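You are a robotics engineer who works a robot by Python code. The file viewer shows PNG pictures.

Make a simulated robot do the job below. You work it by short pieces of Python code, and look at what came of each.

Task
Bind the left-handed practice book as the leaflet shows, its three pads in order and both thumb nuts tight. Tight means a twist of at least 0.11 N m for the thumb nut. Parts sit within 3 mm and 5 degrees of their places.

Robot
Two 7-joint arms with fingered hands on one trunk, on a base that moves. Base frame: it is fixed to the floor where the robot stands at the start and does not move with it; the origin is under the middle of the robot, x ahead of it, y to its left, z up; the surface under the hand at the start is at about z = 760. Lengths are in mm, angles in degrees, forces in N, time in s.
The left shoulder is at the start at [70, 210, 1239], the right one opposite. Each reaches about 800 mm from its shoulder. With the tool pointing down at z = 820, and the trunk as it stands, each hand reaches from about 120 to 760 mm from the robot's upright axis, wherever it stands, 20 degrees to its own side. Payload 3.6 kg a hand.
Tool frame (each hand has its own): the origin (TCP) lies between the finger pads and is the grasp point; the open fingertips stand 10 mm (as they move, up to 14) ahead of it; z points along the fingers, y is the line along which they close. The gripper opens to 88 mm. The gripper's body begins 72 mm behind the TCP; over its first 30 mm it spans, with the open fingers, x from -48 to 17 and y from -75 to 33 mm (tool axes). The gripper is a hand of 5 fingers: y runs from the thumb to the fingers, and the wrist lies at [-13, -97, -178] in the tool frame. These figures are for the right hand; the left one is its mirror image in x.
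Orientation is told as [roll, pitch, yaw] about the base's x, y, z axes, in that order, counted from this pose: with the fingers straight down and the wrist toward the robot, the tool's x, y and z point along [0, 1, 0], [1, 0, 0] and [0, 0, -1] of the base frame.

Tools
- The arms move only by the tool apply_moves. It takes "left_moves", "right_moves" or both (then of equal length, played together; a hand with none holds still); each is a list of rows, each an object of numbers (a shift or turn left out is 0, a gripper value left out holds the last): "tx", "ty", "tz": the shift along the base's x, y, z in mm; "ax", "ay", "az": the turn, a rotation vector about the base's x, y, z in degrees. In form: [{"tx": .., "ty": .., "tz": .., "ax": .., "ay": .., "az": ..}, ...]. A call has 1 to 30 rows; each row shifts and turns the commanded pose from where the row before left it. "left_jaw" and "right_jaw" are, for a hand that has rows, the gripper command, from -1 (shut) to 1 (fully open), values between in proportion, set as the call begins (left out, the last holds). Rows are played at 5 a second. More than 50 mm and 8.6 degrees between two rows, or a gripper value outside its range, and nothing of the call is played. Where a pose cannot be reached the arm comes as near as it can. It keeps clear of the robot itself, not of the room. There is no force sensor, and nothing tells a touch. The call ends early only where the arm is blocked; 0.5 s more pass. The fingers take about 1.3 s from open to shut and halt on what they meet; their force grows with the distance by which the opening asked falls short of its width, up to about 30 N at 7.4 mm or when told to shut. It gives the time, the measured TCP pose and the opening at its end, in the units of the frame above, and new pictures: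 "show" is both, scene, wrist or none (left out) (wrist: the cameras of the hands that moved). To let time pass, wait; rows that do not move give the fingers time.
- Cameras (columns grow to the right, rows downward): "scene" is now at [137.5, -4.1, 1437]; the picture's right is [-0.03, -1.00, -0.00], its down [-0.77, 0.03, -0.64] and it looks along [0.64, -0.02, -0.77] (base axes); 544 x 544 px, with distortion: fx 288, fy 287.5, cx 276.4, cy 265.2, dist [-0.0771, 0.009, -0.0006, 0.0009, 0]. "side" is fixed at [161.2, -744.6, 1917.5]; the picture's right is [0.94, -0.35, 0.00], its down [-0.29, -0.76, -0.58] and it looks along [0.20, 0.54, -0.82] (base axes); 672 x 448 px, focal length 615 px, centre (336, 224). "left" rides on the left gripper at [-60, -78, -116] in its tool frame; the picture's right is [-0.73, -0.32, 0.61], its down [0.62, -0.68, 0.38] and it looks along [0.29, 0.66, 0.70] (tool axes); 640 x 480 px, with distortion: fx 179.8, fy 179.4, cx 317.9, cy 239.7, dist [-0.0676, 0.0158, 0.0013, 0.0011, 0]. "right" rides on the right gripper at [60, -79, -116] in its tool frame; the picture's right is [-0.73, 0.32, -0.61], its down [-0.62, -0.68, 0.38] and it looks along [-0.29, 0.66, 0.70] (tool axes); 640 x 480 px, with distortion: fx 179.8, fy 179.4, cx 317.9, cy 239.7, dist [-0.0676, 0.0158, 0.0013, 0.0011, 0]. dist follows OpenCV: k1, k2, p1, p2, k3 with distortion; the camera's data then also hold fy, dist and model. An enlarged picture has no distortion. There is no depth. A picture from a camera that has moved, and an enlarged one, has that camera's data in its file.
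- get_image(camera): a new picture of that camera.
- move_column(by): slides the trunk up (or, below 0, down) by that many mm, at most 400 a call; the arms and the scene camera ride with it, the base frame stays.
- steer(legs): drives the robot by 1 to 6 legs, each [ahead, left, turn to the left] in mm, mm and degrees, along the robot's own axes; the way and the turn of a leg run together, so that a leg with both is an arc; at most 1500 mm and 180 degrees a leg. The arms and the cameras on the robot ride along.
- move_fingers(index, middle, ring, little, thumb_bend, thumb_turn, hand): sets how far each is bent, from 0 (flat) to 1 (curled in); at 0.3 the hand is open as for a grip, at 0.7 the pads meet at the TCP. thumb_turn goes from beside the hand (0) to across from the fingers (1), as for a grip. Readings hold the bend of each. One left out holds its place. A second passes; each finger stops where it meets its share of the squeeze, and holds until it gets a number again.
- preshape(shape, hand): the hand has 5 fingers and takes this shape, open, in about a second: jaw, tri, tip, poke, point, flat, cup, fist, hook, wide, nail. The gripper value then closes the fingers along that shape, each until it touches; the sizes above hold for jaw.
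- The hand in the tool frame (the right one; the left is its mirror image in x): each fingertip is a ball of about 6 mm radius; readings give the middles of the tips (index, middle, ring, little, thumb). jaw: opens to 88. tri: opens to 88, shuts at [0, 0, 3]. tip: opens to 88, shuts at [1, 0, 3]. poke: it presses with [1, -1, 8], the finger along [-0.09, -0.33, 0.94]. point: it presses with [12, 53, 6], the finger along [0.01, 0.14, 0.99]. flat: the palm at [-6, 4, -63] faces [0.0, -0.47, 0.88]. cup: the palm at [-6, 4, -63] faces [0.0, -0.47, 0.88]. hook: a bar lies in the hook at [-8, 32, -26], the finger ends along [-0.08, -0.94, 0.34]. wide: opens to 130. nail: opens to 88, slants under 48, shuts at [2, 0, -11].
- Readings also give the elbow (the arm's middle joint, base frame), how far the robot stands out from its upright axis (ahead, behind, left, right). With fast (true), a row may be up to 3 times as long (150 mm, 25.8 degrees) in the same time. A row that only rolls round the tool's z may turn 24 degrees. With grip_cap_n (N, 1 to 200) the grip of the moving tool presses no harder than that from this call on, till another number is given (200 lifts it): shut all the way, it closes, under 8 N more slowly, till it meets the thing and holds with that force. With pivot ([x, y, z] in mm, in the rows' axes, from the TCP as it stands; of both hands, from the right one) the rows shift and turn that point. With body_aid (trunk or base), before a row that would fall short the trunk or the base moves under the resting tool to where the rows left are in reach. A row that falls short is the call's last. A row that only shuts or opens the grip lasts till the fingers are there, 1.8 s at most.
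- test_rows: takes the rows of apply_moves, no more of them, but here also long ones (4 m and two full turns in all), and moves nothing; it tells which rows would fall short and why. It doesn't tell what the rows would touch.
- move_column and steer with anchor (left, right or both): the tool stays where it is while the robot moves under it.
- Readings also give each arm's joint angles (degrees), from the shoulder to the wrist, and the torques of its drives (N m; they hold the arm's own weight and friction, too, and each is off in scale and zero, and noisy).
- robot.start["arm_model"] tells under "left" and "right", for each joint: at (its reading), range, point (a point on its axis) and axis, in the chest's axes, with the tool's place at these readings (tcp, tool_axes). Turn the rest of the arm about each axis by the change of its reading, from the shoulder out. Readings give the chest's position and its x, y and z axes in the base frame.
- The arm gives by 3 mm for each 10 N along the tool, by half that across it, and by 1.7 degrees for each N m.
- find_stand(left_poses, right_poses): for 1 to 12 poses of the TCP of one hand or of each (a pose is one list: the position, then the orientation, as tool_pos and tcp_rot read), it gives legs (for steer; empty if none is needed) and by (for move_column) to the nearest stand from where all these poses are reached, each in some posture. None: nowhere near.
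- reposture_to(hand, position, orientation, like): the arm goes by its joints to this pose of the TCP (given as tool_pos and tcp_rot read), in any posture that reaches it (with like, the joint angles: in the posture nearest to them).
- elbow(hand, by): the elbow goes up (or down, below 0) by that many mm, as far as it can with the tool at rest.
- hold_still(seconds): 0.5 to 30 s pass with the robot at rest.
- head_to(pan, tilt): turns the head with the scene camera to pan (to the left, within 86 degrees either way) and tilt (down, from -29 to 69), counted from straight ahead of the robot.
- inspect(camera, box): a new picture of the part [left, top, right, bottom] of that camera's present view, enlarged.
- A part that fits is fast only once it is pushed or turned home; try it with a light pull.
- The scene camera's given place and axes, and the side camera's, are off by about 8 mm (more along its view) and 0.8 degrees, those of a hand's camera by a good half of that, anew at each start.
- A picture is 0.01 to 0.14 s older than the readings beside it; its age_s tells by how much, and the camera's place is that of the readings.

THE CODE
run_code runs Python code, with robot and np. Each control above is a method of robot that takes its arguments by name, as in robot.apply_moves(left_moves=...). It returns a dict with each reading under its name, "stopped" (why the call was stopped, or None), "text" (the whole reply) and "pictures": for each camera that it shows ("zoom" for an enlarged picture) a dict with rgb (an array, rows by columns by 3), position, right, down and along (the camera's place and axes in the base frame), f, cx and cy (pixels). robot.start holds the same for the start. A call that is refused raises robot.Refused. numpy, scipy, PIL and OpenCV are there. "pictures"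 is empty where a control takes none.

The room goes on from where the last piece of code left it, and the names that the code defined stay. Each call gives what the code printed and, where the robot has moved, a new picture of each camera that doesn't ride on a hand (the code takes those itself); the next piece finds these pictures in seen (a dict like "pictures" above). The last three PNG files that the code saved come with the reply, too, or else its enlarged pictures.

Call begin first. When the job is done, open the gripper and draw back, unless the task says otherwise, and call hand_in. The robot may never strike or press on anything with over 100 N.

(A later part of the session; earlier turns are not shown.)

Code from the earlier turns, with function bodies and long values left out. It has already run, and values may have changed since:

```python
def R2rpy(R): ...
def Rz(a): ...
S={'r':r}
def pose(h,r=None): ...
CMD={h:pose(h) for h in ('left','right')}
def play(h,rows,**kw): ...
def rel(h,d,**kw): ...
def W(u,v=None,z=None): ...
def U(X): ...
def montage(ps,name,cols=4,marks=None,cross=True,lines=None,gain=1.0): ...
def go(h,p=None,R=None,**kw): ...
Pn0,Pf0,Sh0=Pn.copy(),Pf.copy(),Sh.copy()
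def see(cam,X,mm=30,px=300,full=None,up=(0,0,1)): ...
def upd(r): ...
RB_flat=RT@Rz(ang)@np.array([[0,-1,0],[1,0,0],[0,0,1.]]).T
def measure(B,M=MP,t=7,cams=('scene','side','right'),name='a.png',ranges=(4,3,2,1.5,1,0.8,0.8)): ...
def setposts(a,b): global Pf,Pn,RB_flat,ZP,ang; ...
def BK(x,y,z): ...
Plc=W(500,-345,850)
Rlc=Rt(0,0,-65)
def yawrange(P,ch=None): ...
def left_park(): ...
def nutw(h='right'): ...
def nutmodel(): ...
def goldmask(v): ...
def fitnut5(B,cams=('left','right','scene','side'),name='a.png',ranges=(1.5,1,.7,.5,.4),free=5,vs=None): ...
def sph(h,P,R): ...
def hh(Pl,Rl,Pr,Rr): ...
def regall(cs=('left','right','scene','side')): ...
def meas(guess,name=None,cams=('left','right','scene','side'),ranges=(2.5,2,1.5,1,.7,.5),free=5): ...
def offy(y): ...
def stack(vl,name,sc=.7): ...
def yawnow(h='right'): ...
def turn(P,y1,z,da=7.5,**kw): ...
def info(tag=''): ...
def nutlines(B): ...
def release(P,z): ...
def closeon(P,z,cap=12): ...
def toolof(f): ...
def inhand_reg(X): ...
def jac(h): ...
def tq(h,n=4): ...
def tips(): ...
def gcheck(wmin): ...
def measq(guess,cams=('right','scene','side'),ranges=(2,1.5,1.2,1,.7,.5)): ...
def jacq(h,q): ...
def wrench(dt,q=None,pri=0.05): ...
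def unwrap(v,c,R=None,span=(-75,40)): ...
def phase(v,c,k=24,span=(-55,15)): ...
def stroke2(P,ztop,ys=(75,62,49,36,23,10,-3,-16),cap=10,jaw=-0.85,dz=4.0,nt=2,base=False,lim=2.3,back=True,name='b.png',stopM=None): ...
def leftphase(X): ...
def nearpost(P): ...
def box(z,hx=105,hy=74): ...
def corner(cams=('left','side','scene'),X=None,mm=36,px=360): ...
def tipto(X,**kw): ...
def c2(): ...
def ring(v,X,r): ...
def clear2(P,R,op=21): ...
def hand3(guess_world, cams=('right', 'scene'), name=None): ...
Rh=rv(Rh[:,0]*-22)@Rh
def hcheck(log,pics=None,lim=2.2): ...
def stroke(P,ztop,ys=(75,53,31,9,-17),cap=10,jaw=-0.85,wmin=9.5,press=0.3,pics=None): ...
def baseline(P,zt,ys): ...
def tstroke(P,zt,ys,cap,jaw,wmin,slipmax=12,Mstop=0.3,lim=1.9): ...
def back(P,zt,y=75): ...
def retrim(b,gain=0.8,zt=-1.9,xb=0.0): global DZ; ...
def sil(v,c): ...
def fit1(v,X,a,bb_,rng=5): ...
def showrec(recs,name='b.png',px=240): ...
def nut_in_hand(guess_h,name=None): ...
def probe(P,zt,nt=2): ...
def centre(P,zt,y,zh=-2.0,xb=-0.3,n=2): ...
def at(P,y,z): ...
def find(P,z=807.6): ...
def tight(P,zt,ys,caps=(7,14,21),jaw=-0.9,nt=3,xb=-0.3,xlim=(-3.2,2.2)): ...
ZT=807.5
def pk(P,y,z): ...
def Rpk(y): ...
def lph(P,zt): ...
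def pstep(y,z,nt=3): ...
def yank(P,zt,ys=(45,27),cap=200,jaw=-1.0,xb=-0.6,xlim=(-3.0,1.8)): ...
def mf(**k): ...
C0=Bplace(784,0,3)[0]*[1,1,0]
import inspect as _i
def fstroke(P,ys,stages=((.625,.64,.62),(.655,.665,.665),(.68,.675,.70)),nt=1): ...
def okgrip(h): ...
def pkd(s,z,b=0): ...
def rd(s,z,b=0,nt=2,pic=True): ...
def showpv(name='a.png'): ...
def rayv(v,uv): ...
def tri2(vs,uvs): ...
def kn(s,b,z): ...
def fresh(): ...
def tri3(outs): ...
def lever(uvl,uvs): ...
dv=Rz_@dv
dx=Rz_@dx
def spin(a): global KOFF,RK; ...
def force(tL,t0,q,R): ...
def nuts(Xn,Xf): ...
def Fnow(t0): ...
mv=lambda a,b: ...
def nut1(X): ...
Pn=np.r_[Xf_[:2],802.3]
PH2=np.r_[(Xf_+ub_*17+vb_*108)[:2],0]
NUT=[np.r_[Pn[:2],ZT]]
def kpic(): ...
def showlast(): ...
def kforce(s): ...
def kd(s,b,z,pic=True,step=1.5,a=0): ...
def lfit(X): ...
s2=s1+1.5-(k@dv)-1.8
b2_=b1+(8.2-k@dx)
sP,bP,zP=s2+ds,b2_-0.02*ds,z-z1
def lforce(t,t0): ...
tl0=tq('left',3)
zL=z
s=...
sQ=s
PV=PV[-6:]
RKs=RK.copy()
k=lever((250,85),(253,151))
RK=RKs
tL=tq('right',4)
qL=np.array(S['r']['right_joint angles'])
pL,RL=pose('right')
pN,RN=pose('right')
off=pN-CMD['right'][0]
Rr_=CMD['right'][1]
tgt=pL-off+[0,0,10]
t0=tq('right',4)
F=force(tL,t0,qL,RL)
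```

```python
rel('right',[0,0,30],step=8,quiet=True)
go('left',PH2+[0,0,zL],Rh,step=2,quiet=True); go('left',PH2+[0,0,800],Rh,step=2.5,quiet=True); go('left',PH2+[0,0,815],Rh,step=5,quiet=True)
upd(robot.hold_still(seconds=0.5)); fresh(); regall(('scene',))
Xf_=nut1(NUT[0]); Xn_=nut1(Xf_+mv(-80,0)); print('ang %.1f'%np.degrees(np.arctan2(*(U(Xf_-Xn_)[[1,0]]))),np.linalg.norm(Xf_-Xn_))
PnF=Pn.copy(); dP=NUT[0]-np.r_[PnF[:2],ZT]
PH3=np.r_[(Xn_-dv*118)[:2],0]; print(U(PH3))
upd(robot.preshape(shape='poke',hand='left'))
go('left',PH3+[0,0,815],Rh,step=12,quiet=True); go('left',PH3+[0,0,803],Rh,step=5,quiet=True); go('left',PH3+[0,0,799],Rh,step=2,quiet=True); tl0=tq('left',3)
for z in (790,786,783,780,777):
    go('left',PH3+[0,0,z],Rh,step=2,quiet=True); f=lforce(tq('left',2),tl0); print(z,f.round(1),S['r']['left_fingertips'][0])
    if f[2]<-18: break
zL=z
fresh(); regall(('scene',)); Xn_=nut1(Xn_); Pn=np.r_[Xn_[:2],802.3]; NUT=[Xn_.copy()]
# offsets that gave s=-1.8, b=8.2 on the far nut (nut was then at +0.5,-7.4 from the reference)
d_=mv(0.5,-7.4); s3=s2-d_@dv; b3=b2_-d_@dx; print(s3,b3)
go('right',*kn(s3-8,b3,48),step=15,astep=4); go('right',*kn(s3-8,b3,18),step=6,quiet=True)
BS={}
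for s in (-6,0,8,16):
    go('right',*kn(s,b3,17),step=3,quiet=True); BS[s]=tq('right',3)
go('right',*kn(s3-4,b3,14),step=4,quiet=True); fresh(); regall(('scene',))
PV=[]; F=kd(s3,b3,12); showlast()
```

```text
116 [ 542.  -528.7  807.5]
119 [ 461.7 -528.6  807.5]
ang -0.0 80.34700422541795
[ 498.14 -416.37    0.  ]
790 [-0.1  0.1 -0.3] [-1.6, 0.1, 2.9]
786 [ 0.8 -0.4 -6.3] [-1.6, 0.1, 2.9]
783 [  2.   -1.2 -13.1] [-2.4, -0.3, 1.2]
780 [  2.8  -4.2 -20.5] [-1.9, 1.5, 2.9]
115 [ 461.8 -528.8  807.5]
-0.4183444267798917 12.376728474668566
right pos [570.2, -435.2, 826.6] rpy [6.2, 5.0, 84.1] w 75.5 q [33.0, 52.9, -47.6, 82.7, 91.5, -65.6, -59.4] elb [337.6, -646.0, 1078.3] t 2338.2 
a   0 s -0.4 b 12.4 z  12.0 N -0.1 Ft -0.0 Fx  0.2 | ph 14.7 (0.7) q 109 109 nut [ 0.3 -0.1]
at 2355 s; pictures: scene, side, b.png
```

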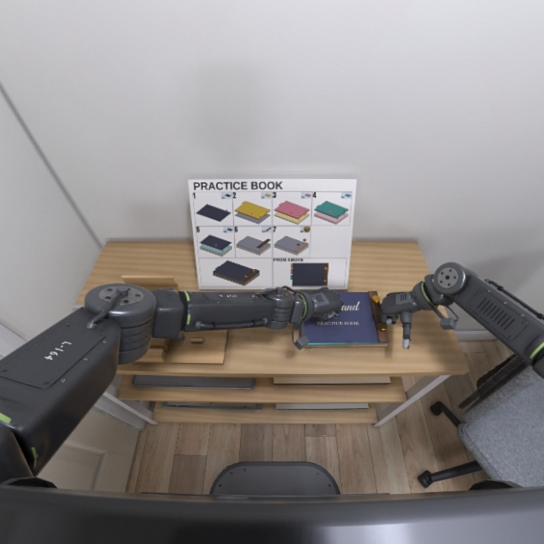

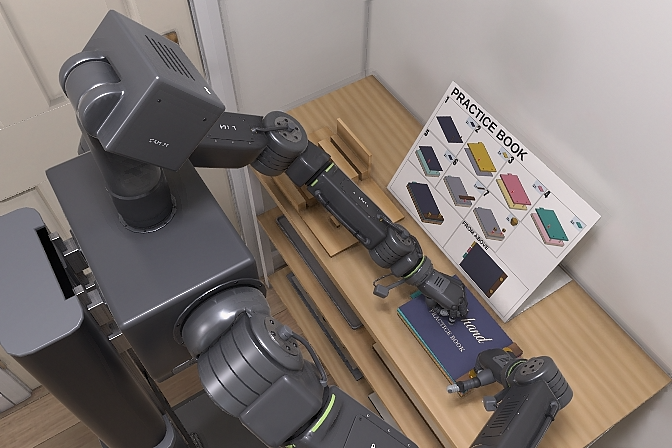

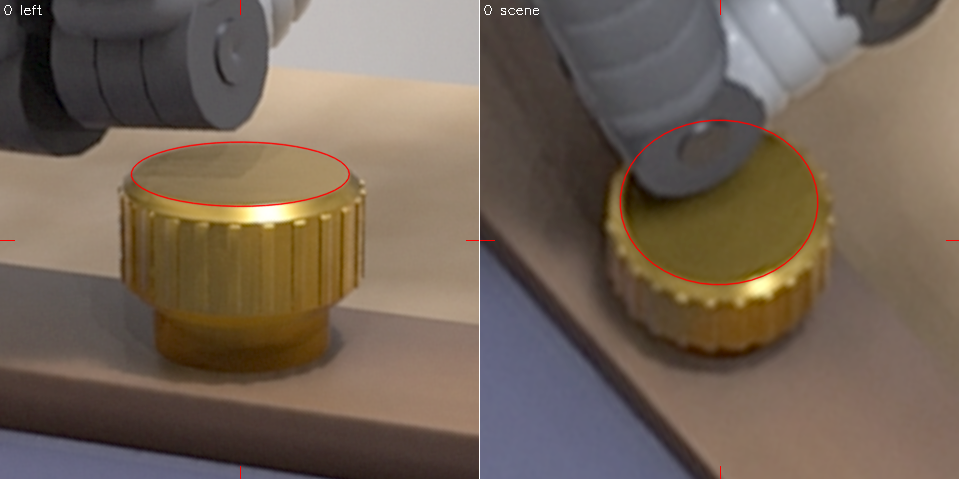

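```python
k=lever((233,50),(224,146))
s4=s3-(k@dv)-1.8; b4=b3+(8.3-k@dx); z1=k[2]-12; print(s4,b4,z1)
PV=[]; PHS=[]
go('right',*kn(s4-4,b4,11-z1),step=3,quiet=True)
for ds,z in ((0,7),(0,0),(2,-6),(7,-11),(13,-14),(17,-14.5),(20,-14.5),(22,-14.5),(24,-14.5)):
    F=kd(s4+ds,b4-0.01*ds,z-z1,step=1.5,pic=ds>0)
    if ds==7: go('left',PH3+[0,0,zL]-dv*5,Rh,step=1.5,quiet=True)
    if F[0]>46 or F[1]>18.5: break
sP,bP,zP=s4+ds,b4-0.01*ds,z-z1
PV=PV[-6:]; showpv(); showlast()
```

```text
[0.0, 0.0] s -1.7 b 6.3 z 10.1
-0.5425672091548654 14.38963646854318 -1.8696777512594736
a   0 s -0.5 b 14.4 z   8.9 N  0.7 Ft  0.1 Fx  0.1
a   0 s -0.5 b 14.4 z   1.9 N 13.6 Ft -0.2 Fx  1.6
a   0 s  1.5 b 14.4 z  -4.1 N 24.2 Ft  2.2 Fx  1.2 | ph 14.1 (0.7) q 111 103 nut [0.9 0.1]
a   0 s  6.5 b 14.3 z  -9.1 N 35.0 Ft  6.8 Fx  2.1 | ph 14.0 (0.7) q 108 110 nut [ 1.  -0.4]
a   0 s 12.5 b 14.3 z -12.1 N 41.3 Ft 12.6 Fx  1.5 | ph 13.3 (0.7) q 110 115 nut [ 0.6 -1.3]
a   0 s 16.5 b 14.2 z -12.6 N 42.7 Ft 16.1 Fx  0.6 | ph 12.4 (0.7) q 110 110 nut [ 0.7 -1.5]
a   0 s 19.5 b 14.2 z -12.6 N 41.5 Ft 17.3 Fx  0.0 | ph 11.6 (0.7) q 111 113 nut [ 0.4 -2.4]
a   0 s 21.5 b 14.2 z -12.6 N 41.7 Ft 18.7 Fx  0.2 | ph 10.7 (0.7) q 109 110 nut [ 0.2 -3.6]
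at 2376 s; pictures: scene, side, a.png, b.png
```

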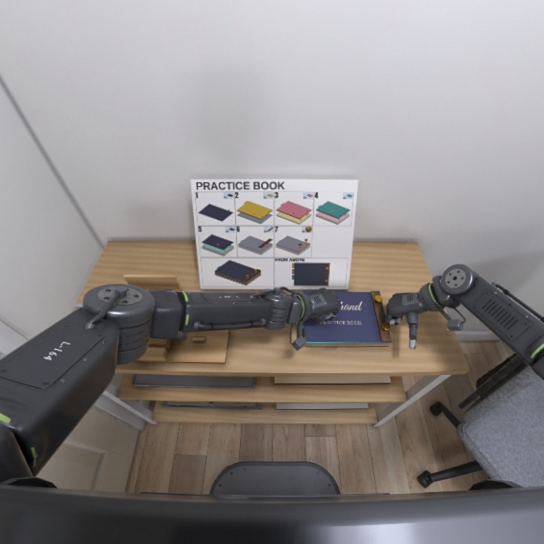

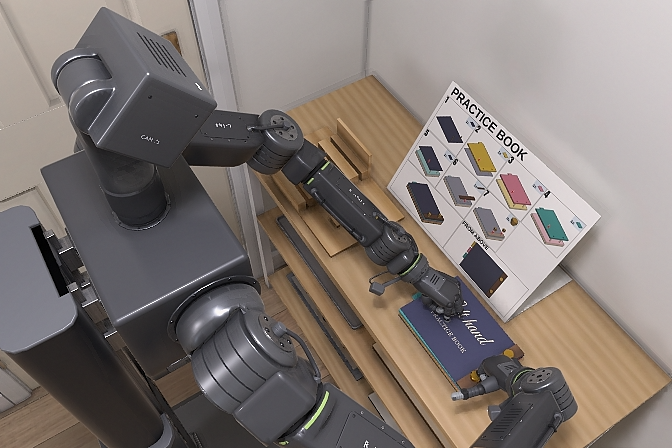

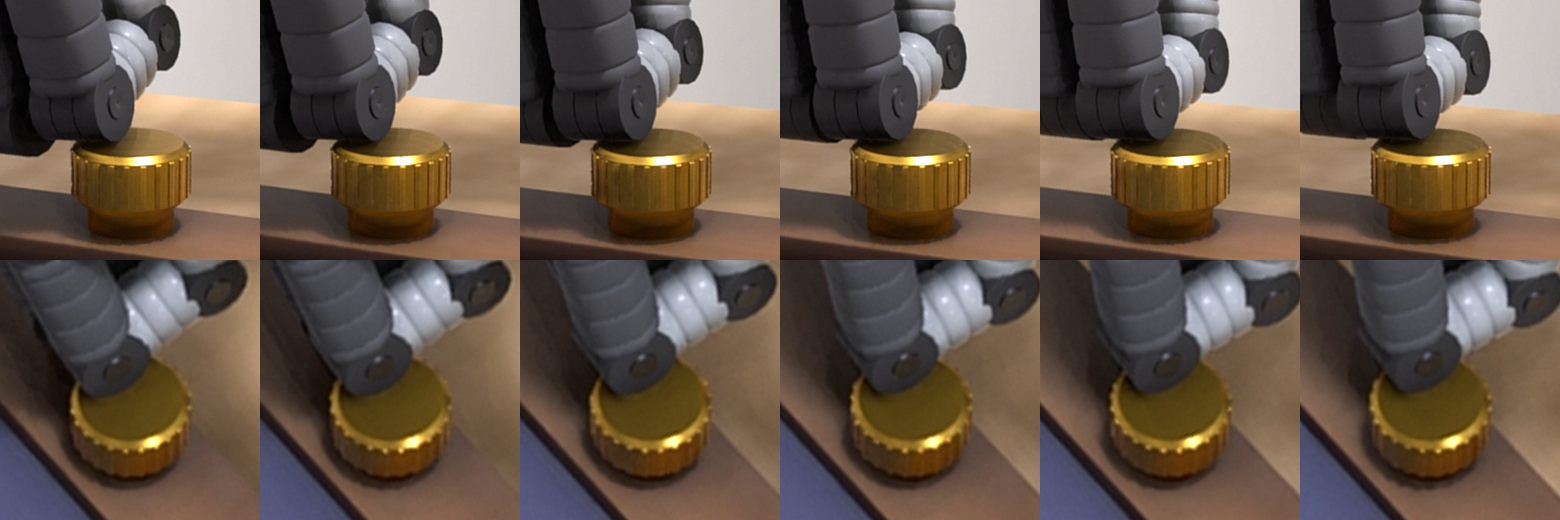

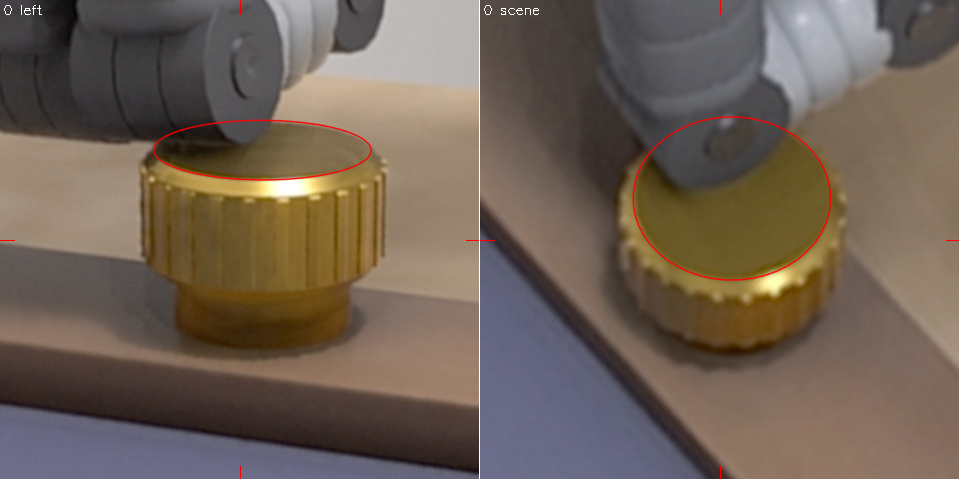

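```python
k=lever((248,66),(245,140))
AX=[NUT[0].copy()]; PV=[]
for a in (-3,-6,-9,-12):
    F=kd(sP+0.5,bP+0.3,zP-0.7,a=a)
    if F[0]<33: break
showpv(); showlast()
```

```text
[0.1, 0.1] s 0.1 b 8.6 z 6.1
a  -3 s 22.0 b 14.5 z -13.3 N 44.3 Ft 17.4 Fx  0.1 | ph 8.9 (0.7) q 101 106 nut [ 0.1 -4.5]
a  -6 s 22.0 b 14.5 z -13.3 N 43.8 Ft 16.2 Fx -1.8 | ph 6.0 (0.7) q 111 111 nut [-0.3 -5.6]
a  -9 s 22.0 b 14.5 z -13.3 N 43.6 Ft 15.6 Fx -0.3 | ph 5.0 (0.7) q 100 113 nut [-0.8 -6.4]
a -12 s 22.0 b 14.5 z -13.3 N 43.9 Ft 15.1 Fx -1.2 | ph 2.3 (0.7) q 96 110 nut [-1.3 -7. ]
at 2384 s; pictures: scene, side, a.png, b.png
```

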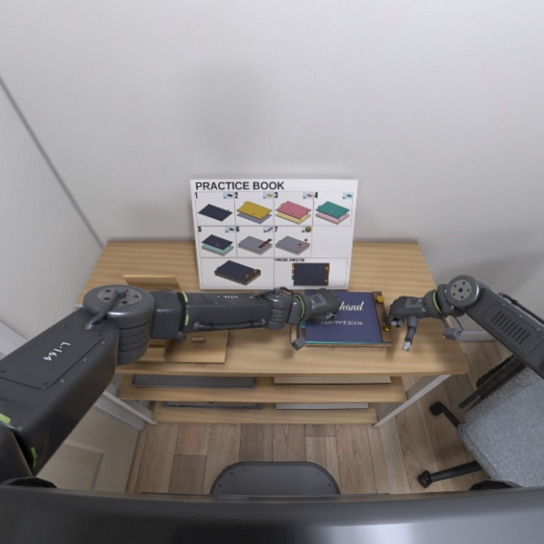

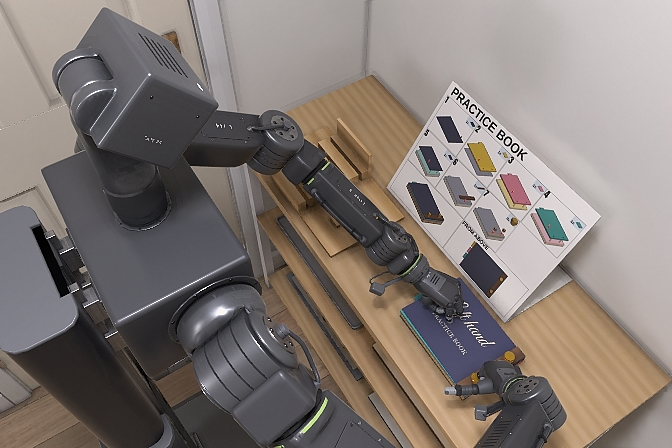

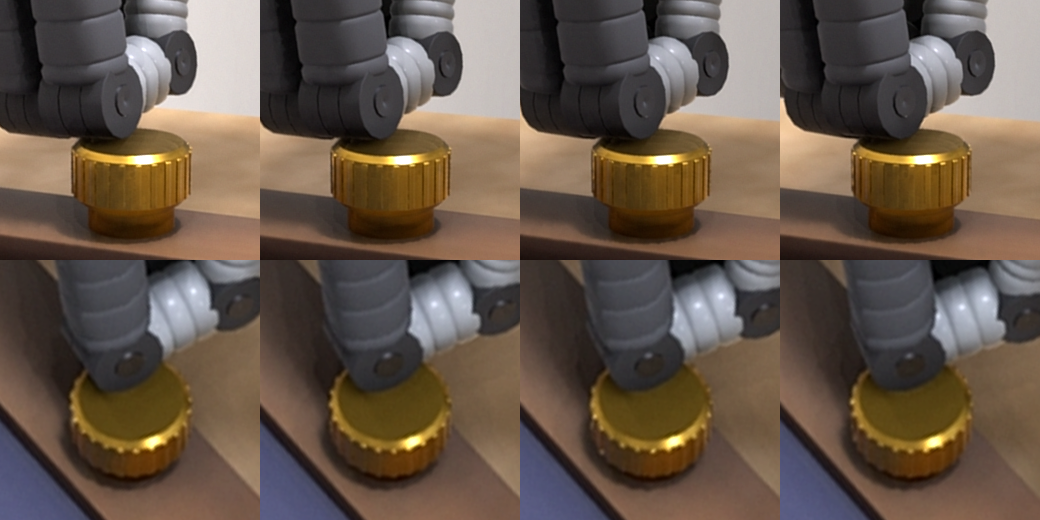

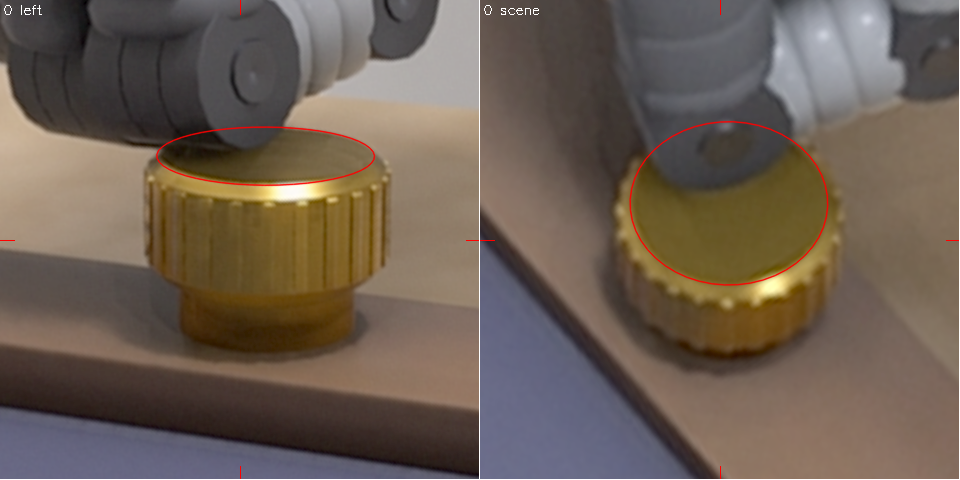

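```python
RKs=RK.copy(); RK=Rz(-12)@RKs; k=lever((251,75),(248,145)); RK=RKs
print('left',lforce(tq('left',2),tl0).round(1),S['r']['left_fingertips'][0])
go('left',PH3+[0,0,zL-2.5]-dv*9,Rh,step=1.5,quiet=True)
print('left',lforce(tq('left',2),tl0).round(1),S['r']['left_fingertips'][0])
PV=[]
for ds in (2.5,4.5,6):
    F=kd(sP+ds,bP+0.3,zP-0.7,a=-12,step=1)
    if F[1]>18.3: break
sR=sP+ds
showpv(); showlast()
```

```text
[0.1, 0.1] s 2.1 b 8.7 z 5.6
left [  6.1  -0.3 -14.2] [-1.1, 3.2, 2.9]
left [  6.6   3.3 -18.1] [-0.5, 3.9, 4.0]
a -12 s 24.0 b 14.5 z -13.3 N 45.7 Ft 18.0 Fx -0.8 | ph 1.0 (0.7) q 110 113 nut [-1.6 -7.6]
a -12 s 26.0 b 14.5 z -13.3 N 43.3 Ft 19.8 Fx -1.9 | ph 1.0 (0.7) q 109 111 nut [-1.7 -7.5]
at 2391 s; pictures: scene, side, a.png, b.png
```

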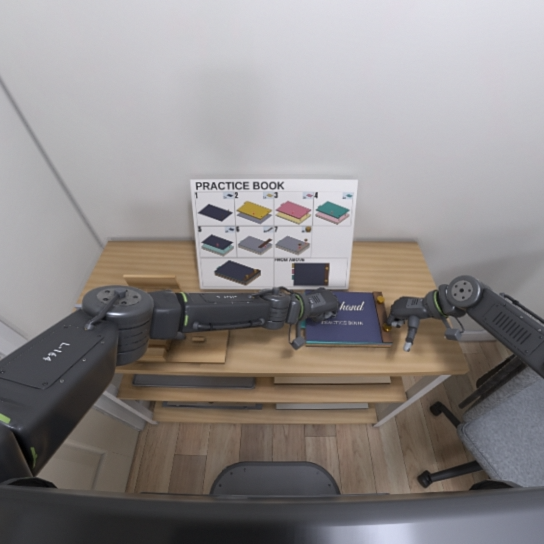

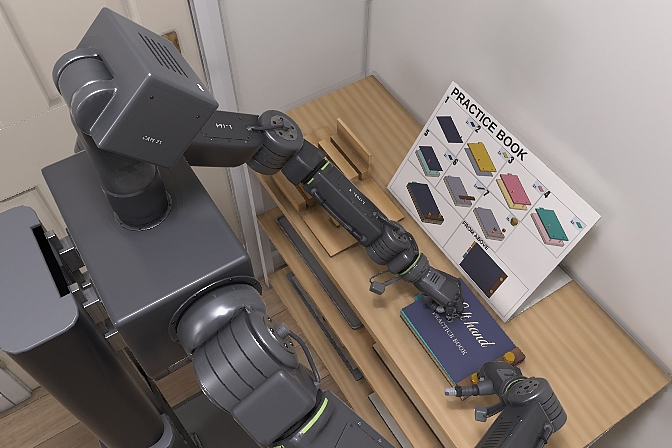

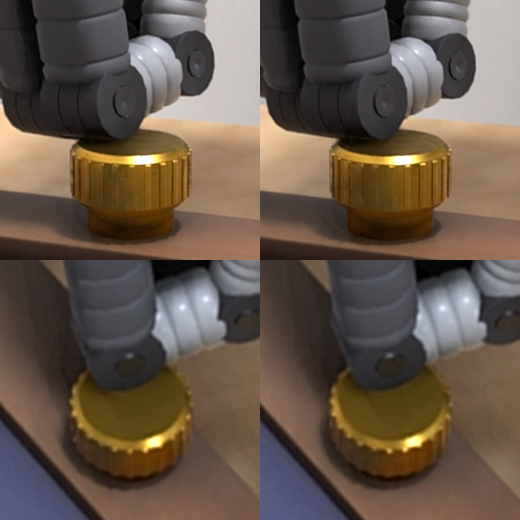

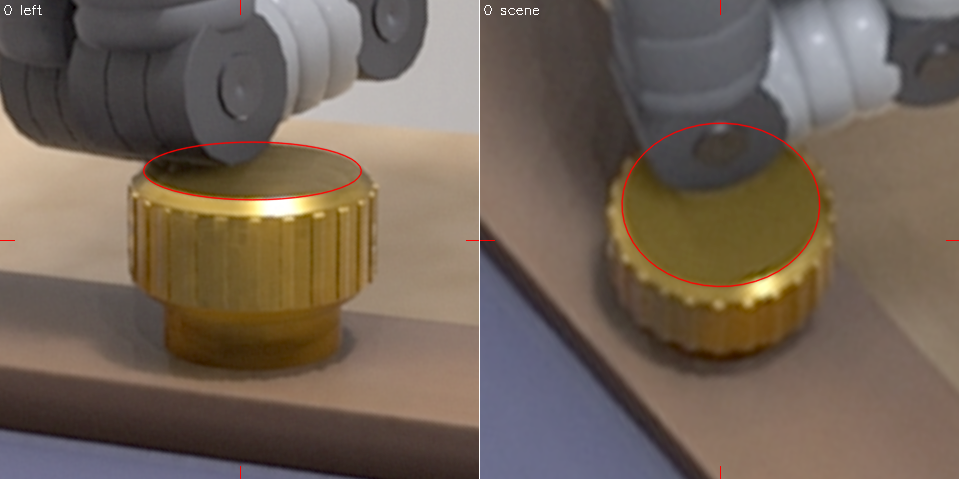

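```python
PV=[]; a=-12; c=np.r_[NUT[0][:2],0]
for i in range(5):
    p,R=CMD['right']; go('right',c+Rz(-3)@(p-c),Rz(-3)@R,step=1.5,astep=1.5,quiet=True); a-=3
    F=kforce(16); print('a',a,'N %.1f Ft %.1f Fx %.1f'%(-F[2],F@(Rz(a)@dv),F@(Rz(a)@dx)),kpic())
    if -F[2]<33: break
showpv(); showlast()
```

```text
a -15 N 44.0 Ft 20.1 Fx -2.3  | ph 0.7 (0.7) q 108 111 nut [-1.7 -7.5]
a -18 N 43.8 Ft 18.6 Fx -2.1  | ph 0.7 (0.7) q 111 110 nut [-1.7 -7.6]
a -21 N 43.3 Ft 20.6 Fx -2.3  | ph 0.4 (0.7) q 112 104 nut [-1.7 -7.6]
a -24 N 43.2 Ft 20.0 Fx -1.2  | ph 0.2 (0.7) q 110 102 nut [-1.8 -7.5]
a -27 N 43.5 Ft 19.0 Fx -1.3  | ph 0.2 (0.7) q 110 100 nut [-1.9 -7.5]
at 2401 s; pictures: scene, side, a.png, b.png
```

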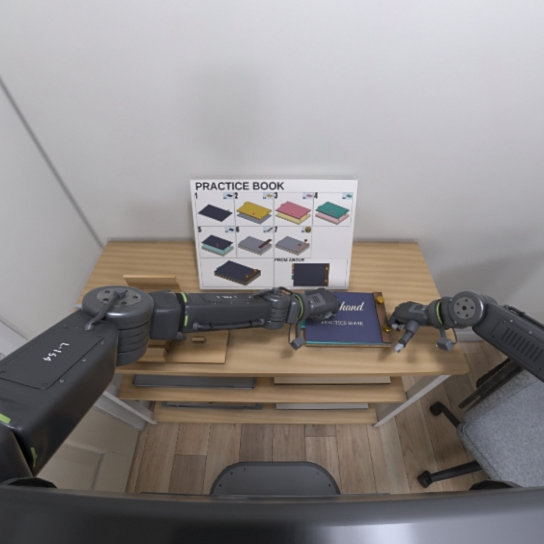

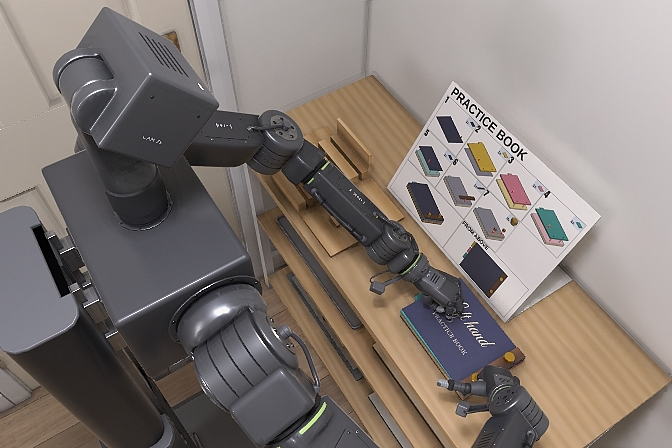

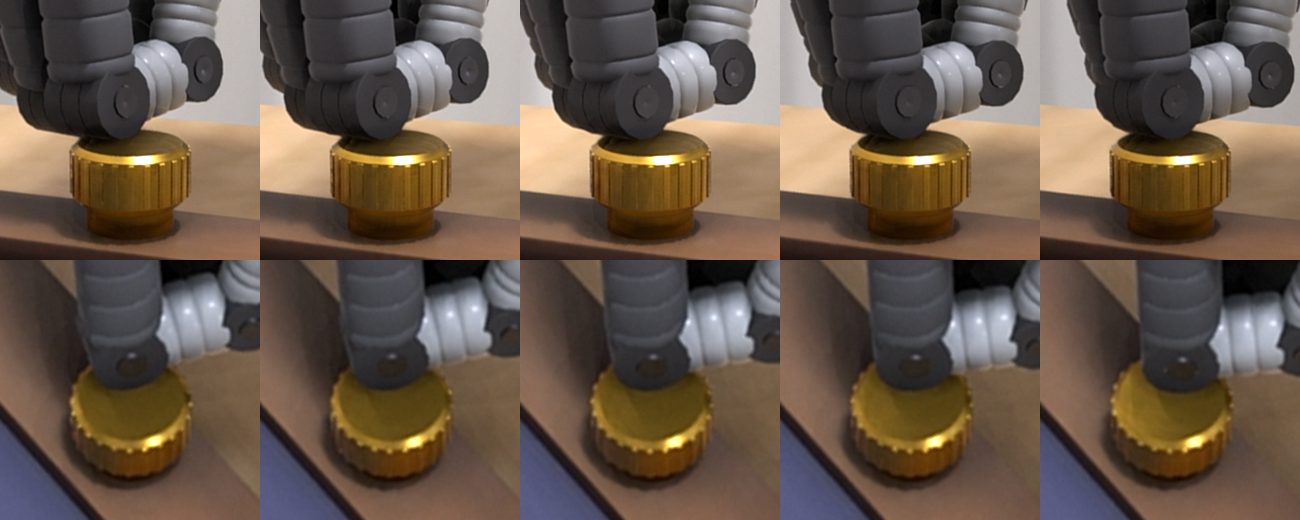

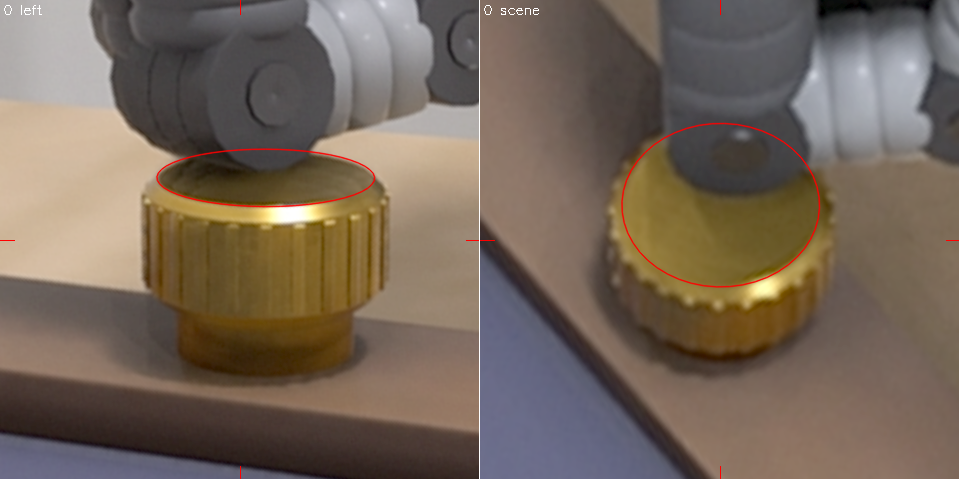

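```python
RKs=RK.copy(); RK=Rz(a)@RKs; k=lever((272,95),(261,154)); RK=RKs
tL=tq('right',4); qL=np.array(S['r']['right_joint angles']); pL,RL=pose('right')
rel('right',-Rz(a)@dv*15+[0,0,4],step=1.5,quiet=True); rel('right',-Rz(a)@dv*3+[0,0,27],step=2.5,quiet=True)
pN,RN=pose('right'); off=pN-CMD['right'][0]; Rr_=CMD['right'][1]
tgt=pL-off+[0,0,10]
go('right',tgt-dv*1,Rz(3)@Rr_,step=3,astep=3,quiet=True); go('right',tgt,Rr_,step=3,astep=3,quiet=True); t0=tq('right',4)
F=force(tL,t0,qL,RL); print('N %.1f Ft %.1f Fx %.1f'%(-F[2],F@dv,F@dx),'twist %.3f'%(np.cross(k/1000,F)[2]),U(pose('right')[0]-pL).round(1))
print(kpic())
rel('right',[0,0,60],step=10,quiet=True)
go('left',PH3+[0,0,zL+3],Rh,step=2,quiet=True); go('left',PH3+[0,0,800],Rh,step=2.5,quiet=True); go('left',PH3+mv(0,25)+[0,0,830],Rh,step=8,quiet=True)
upd(robot.preshape(shape='tri',hand='right')); play('right',[dict(tx=0)]*4,right_jaw=-0.25,grip_cap_n=6)
fresh(); regall(('scene',)); Xn_=nut1(NUT[0])
```

```text
[0.2, 0.2] s 5.3 b 6.8 z 5.6
N 42.5 Ft 15.8 Fx -10.8 twist -0.165 [ 0.1 -1.   8.3]
 | ph 0.7 (0.7) q 110 110 nut [-1.7 -7.6]
114 [ 459.9 -537.   807.5]
at 2423 s; pictures: scene, side, 9587_zoom.png, 9589_zoom.png, 9591_zoom.png
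```

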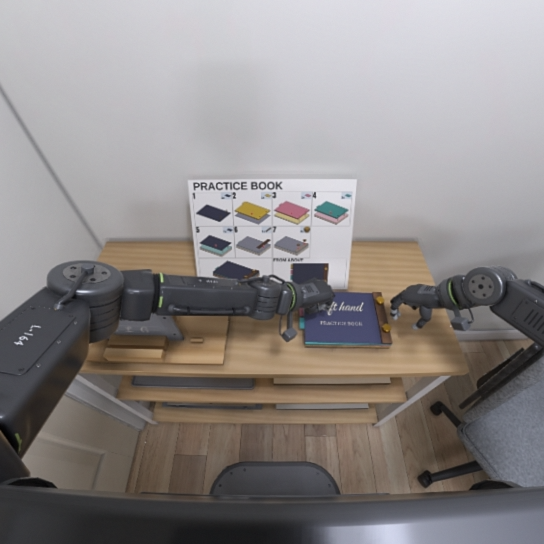

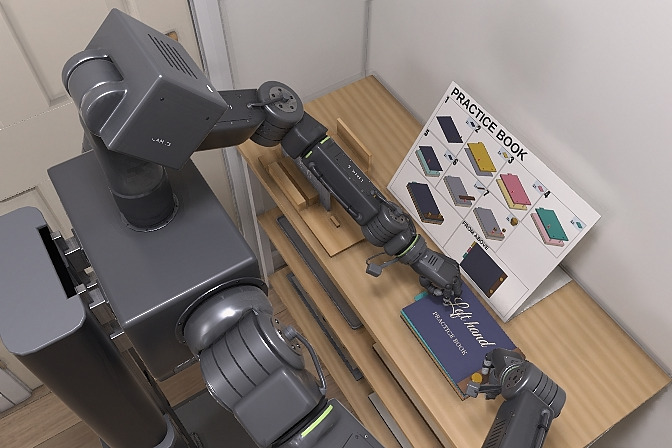

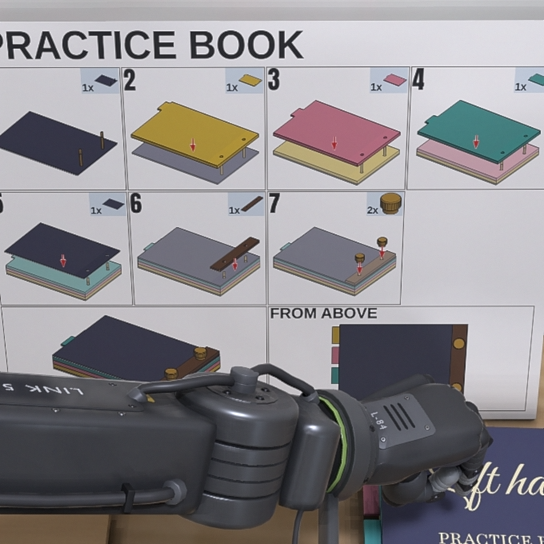

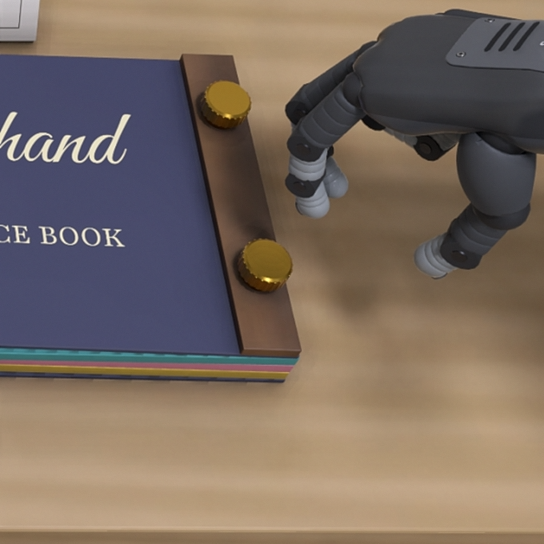

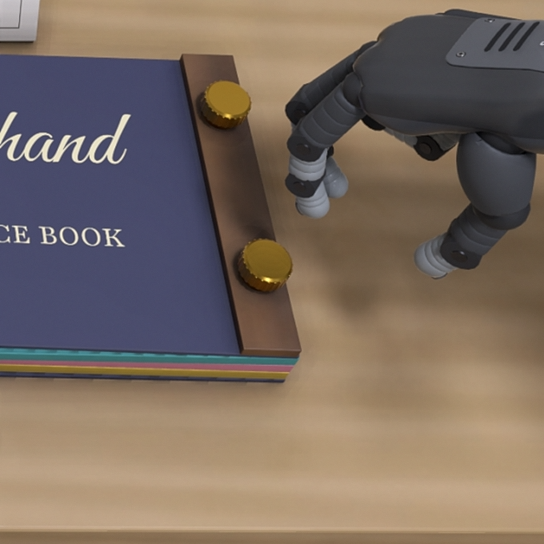

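```python
Xf_=nut1(Xn_+mv(80,0)); Pf=np.r_[Xf_[:2],802.3]
go('right',*at(Pf,45,ZT+50),step=15,astep=5); go('right',*at(Pf,45,ZT+16),step=8)
upd(robot.hold_still(seconds=0.5)); fresh()
b,vs=find(Pf); Pf=np.r_[b[0][:2],802.3]; h3=inhand_reg(b[0]); print(h3.round(1))
assert abs(h3[0])<5 and abs(h3[1])<5.5
zc=CMD['right'][0][2]-(h3[2]-1.0)
go('right',*at(Pf,45,zc),step=4,quiet=True); DZ=ZT-zc+2
Pf=centre(Pf,ZT,45,xb=-0.5,n=2)
play('right',[dict(tx=0)]*3,right_jaw=-0.75,grip_cap_n=6); print(S['r']['right_grip_width'])
tg=W(546.5,-513.5,802.3); pa=Pf.copy()
go('right',*at(tg,46,ZT-DZ),step=2.5,quiet=True); upd(robot.hold_still(seconds=0.5)); print(S['r']['right_grip_width'])
release(tg,ZT-DZ); go('right',*at(tg,46,ZT+16),step=5,quiet=True); upd(robot.hold_still(seconds=0.5)); fresh()
b,vs=find(tg); Xf_=b[0]; Xn_=nut1(Xf_+mv(-80,-5)); print('ang %.1f'%np.degrees(np.arctan2(*(U(Xf_-Xn_)[[1,0]]))))
```

```text
119 [ 540.  -539.   807.5]
right pos [633.1, -420.8, 863.4] rpy [0.7, 0.0, 56.6] w 32.4 q [33.6, 54.0, -45.0, 88.3, 78.0, -50.8, -28.5] elb [336.9, -652.9, 1086.5] t 2424.6 
right pos [634.4, -419.1, 829.0] rpy [0.7, 0.0, 56.6] w 32.4 q [31.8, 51.1, -45.6, 83.4, 78.0, -47.8, -32.6] elb [338.5, -641.6, 1072.3] t 2426.1 
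[(118, array([ 539.88, -538.97,  807.6 ])), (123, array([ 540.37, -539.13,  807.6 ]))] [ 540.32 -539.01  807.29] 264
[-3.6  2.5 21.7]
  trim h [-3.   2.6 -1.5] h3 [-3.1  2.9 -1. ] DZ 6.7 off75 [-1.7  2.3]
  trim h [-0.9  0.3 -1.6] h3 [-0.9  0.5 -1.2] DZ 6.6 off75 [-1.9  2.7]
17.0
15.3
[(112, array([ 547.22, -516.06,  807.6 ])), (115, array([ 547.79, -516.27,  807.6 ]))] [ 547.83 -516.18  807.17] 254
121 [ 467.3 -520.   807.5]
ang 2.7
at 2440 s; pictures: scene, side, 9690_zoom.png, 9692_zoom.png, 9694_zoom.png
```

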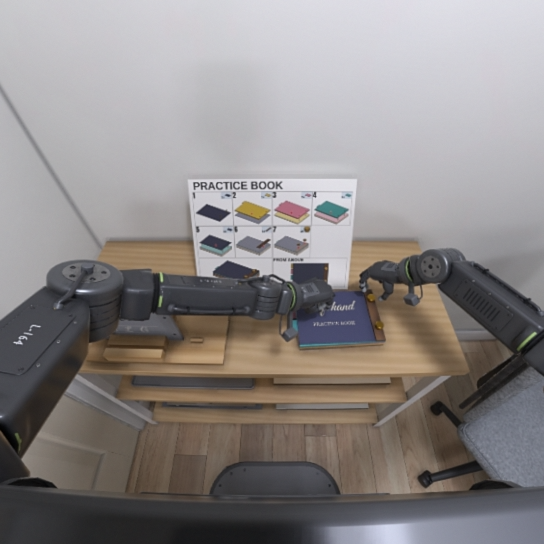

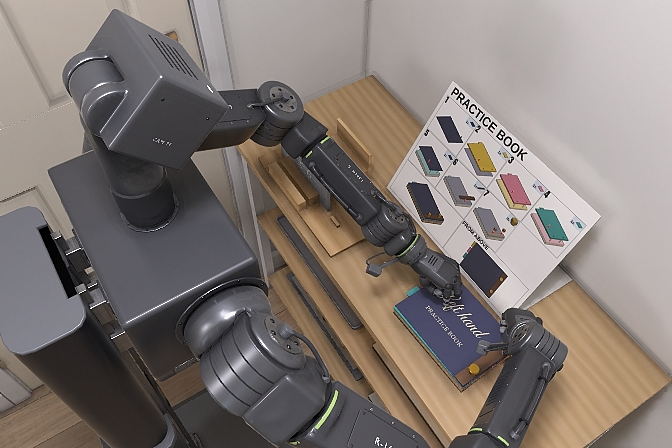

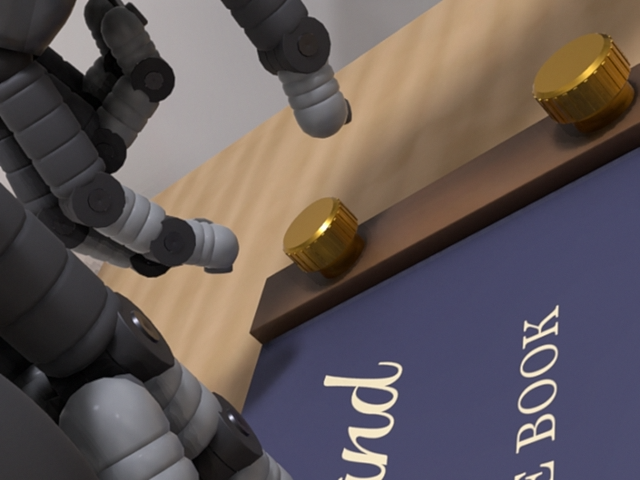

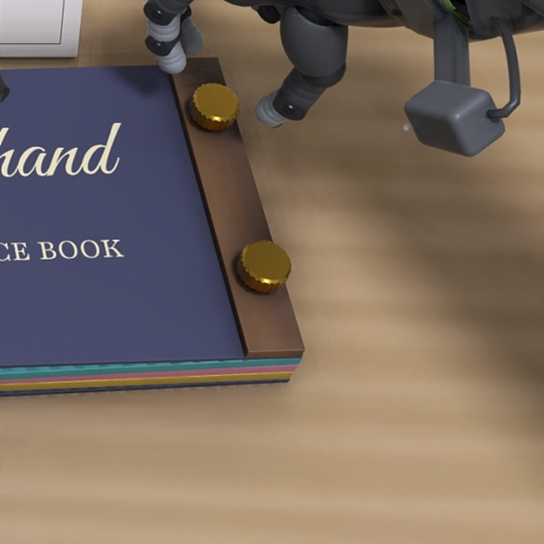

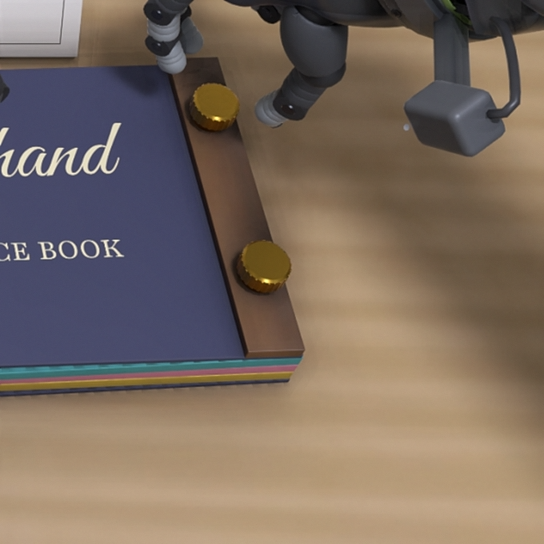

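```python
go('right',*at(Xf_+mv(-60,-60),40,ZT+70),step=12,quiet=True) if False else None
rel('right',[0,0,50],step=10,quiet=True); go('right',*at(Xf_+mv(-60,-70),35,ZT+70),step=20,astep=5)
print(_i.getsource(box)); print(U(Plc),R2rpy(Rlc),U(C0),U(Pn0),U(Pf0))
Pn=np.r_[Xn_[:2],802.3]; Pf=np.r_[Xf_[:2],802.3]
setposts(Pn,Pf); print(U(C0), U(BK(92,40,0)),U(BK(92,-40,0)))
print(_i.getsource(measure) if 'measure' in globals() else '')
```

```text
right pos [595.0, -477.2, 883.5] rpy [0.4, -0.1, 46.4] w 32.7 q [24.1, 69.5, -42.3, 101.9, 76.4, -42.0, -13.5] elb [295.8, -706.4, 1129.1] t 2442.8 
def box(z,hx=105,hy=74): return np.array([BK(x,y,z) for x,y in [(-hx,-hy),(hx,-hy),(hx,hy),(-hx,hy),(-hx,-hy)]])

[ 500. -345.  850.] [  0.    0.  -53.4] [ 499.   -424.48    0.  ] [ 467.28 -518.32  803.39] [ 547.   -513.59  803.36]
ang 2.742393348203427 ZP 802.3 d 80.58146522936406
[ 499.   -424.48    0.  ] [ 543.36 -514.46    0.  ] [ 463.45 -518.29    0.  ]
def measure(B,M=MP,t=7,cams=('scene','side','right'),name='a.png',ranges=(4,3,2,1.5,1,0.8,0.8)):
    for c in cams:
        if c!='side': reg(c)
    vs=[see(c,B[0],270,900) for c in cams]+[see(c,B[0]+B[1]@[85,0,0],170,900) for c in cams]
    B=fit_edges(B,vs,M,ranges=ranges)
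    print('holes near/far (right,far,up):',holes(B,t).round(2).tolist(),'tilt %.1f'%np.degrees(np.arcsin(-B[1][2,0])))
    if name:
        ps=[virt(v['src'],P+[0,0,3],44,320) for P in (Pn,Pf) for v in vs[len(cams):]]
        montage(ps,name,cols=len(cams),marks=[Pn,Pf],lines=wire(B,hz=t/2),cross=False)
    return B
at 2443 s; pictures: scene, side
```

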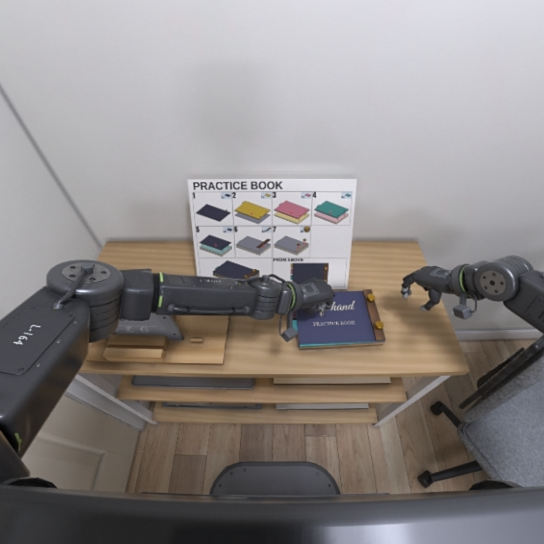

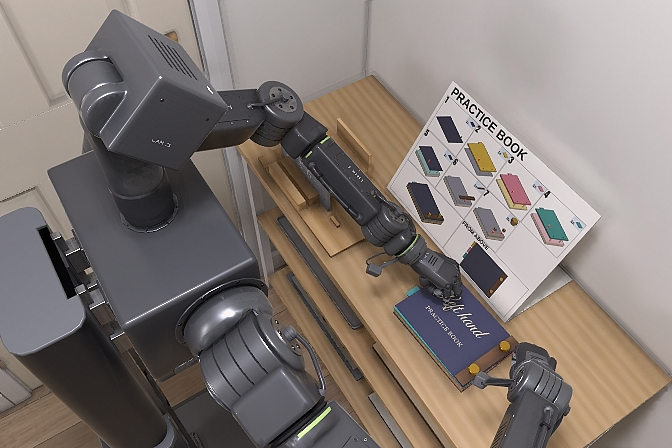

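```python
rel('left',[0,0,25],step=10,quiet=True); go('left',Plc+mv(0,20),Rlc,step=15,astep=5)
upd(robot.hold_still(seconds=0.5)); fresh(); regall(('scene','side','right','left'))
mid=(Xn_+Xf_)/2; C0=np.r_[(mid-RB_flat[:,0]*92)[:2],0]
ims=[]
vs=[see('left',BK(-105,-74,775),44,480),see('side',BK(-105,-74,775),44,480),see('scene',BK(-105,-74,775),44,480),
    see('right',BK(105,-74,777),50,480),see('scene',BK(105,-74,777),50,480),see('right',BK(105,74,777),50,480)]
montage(vs,'a.png',cols=3,gain=1.3)
montage(vs,'b.png',cols=3,gain=1.3,lines=[box(760),box(787.3)])
```

```text
left pos [557.2, -217.5, 854.7] rpy [-0.6, -0.6, -53.3] w 0.0 q [97.4, 1.7, -143.5, 84.8, 39.4, -2.9, 73.6] elb [384.0, 19.9, 1256.0] t 2445.6 
left no reg 7
at 2446 s; pictures: scene, side, a.png, b.png
```

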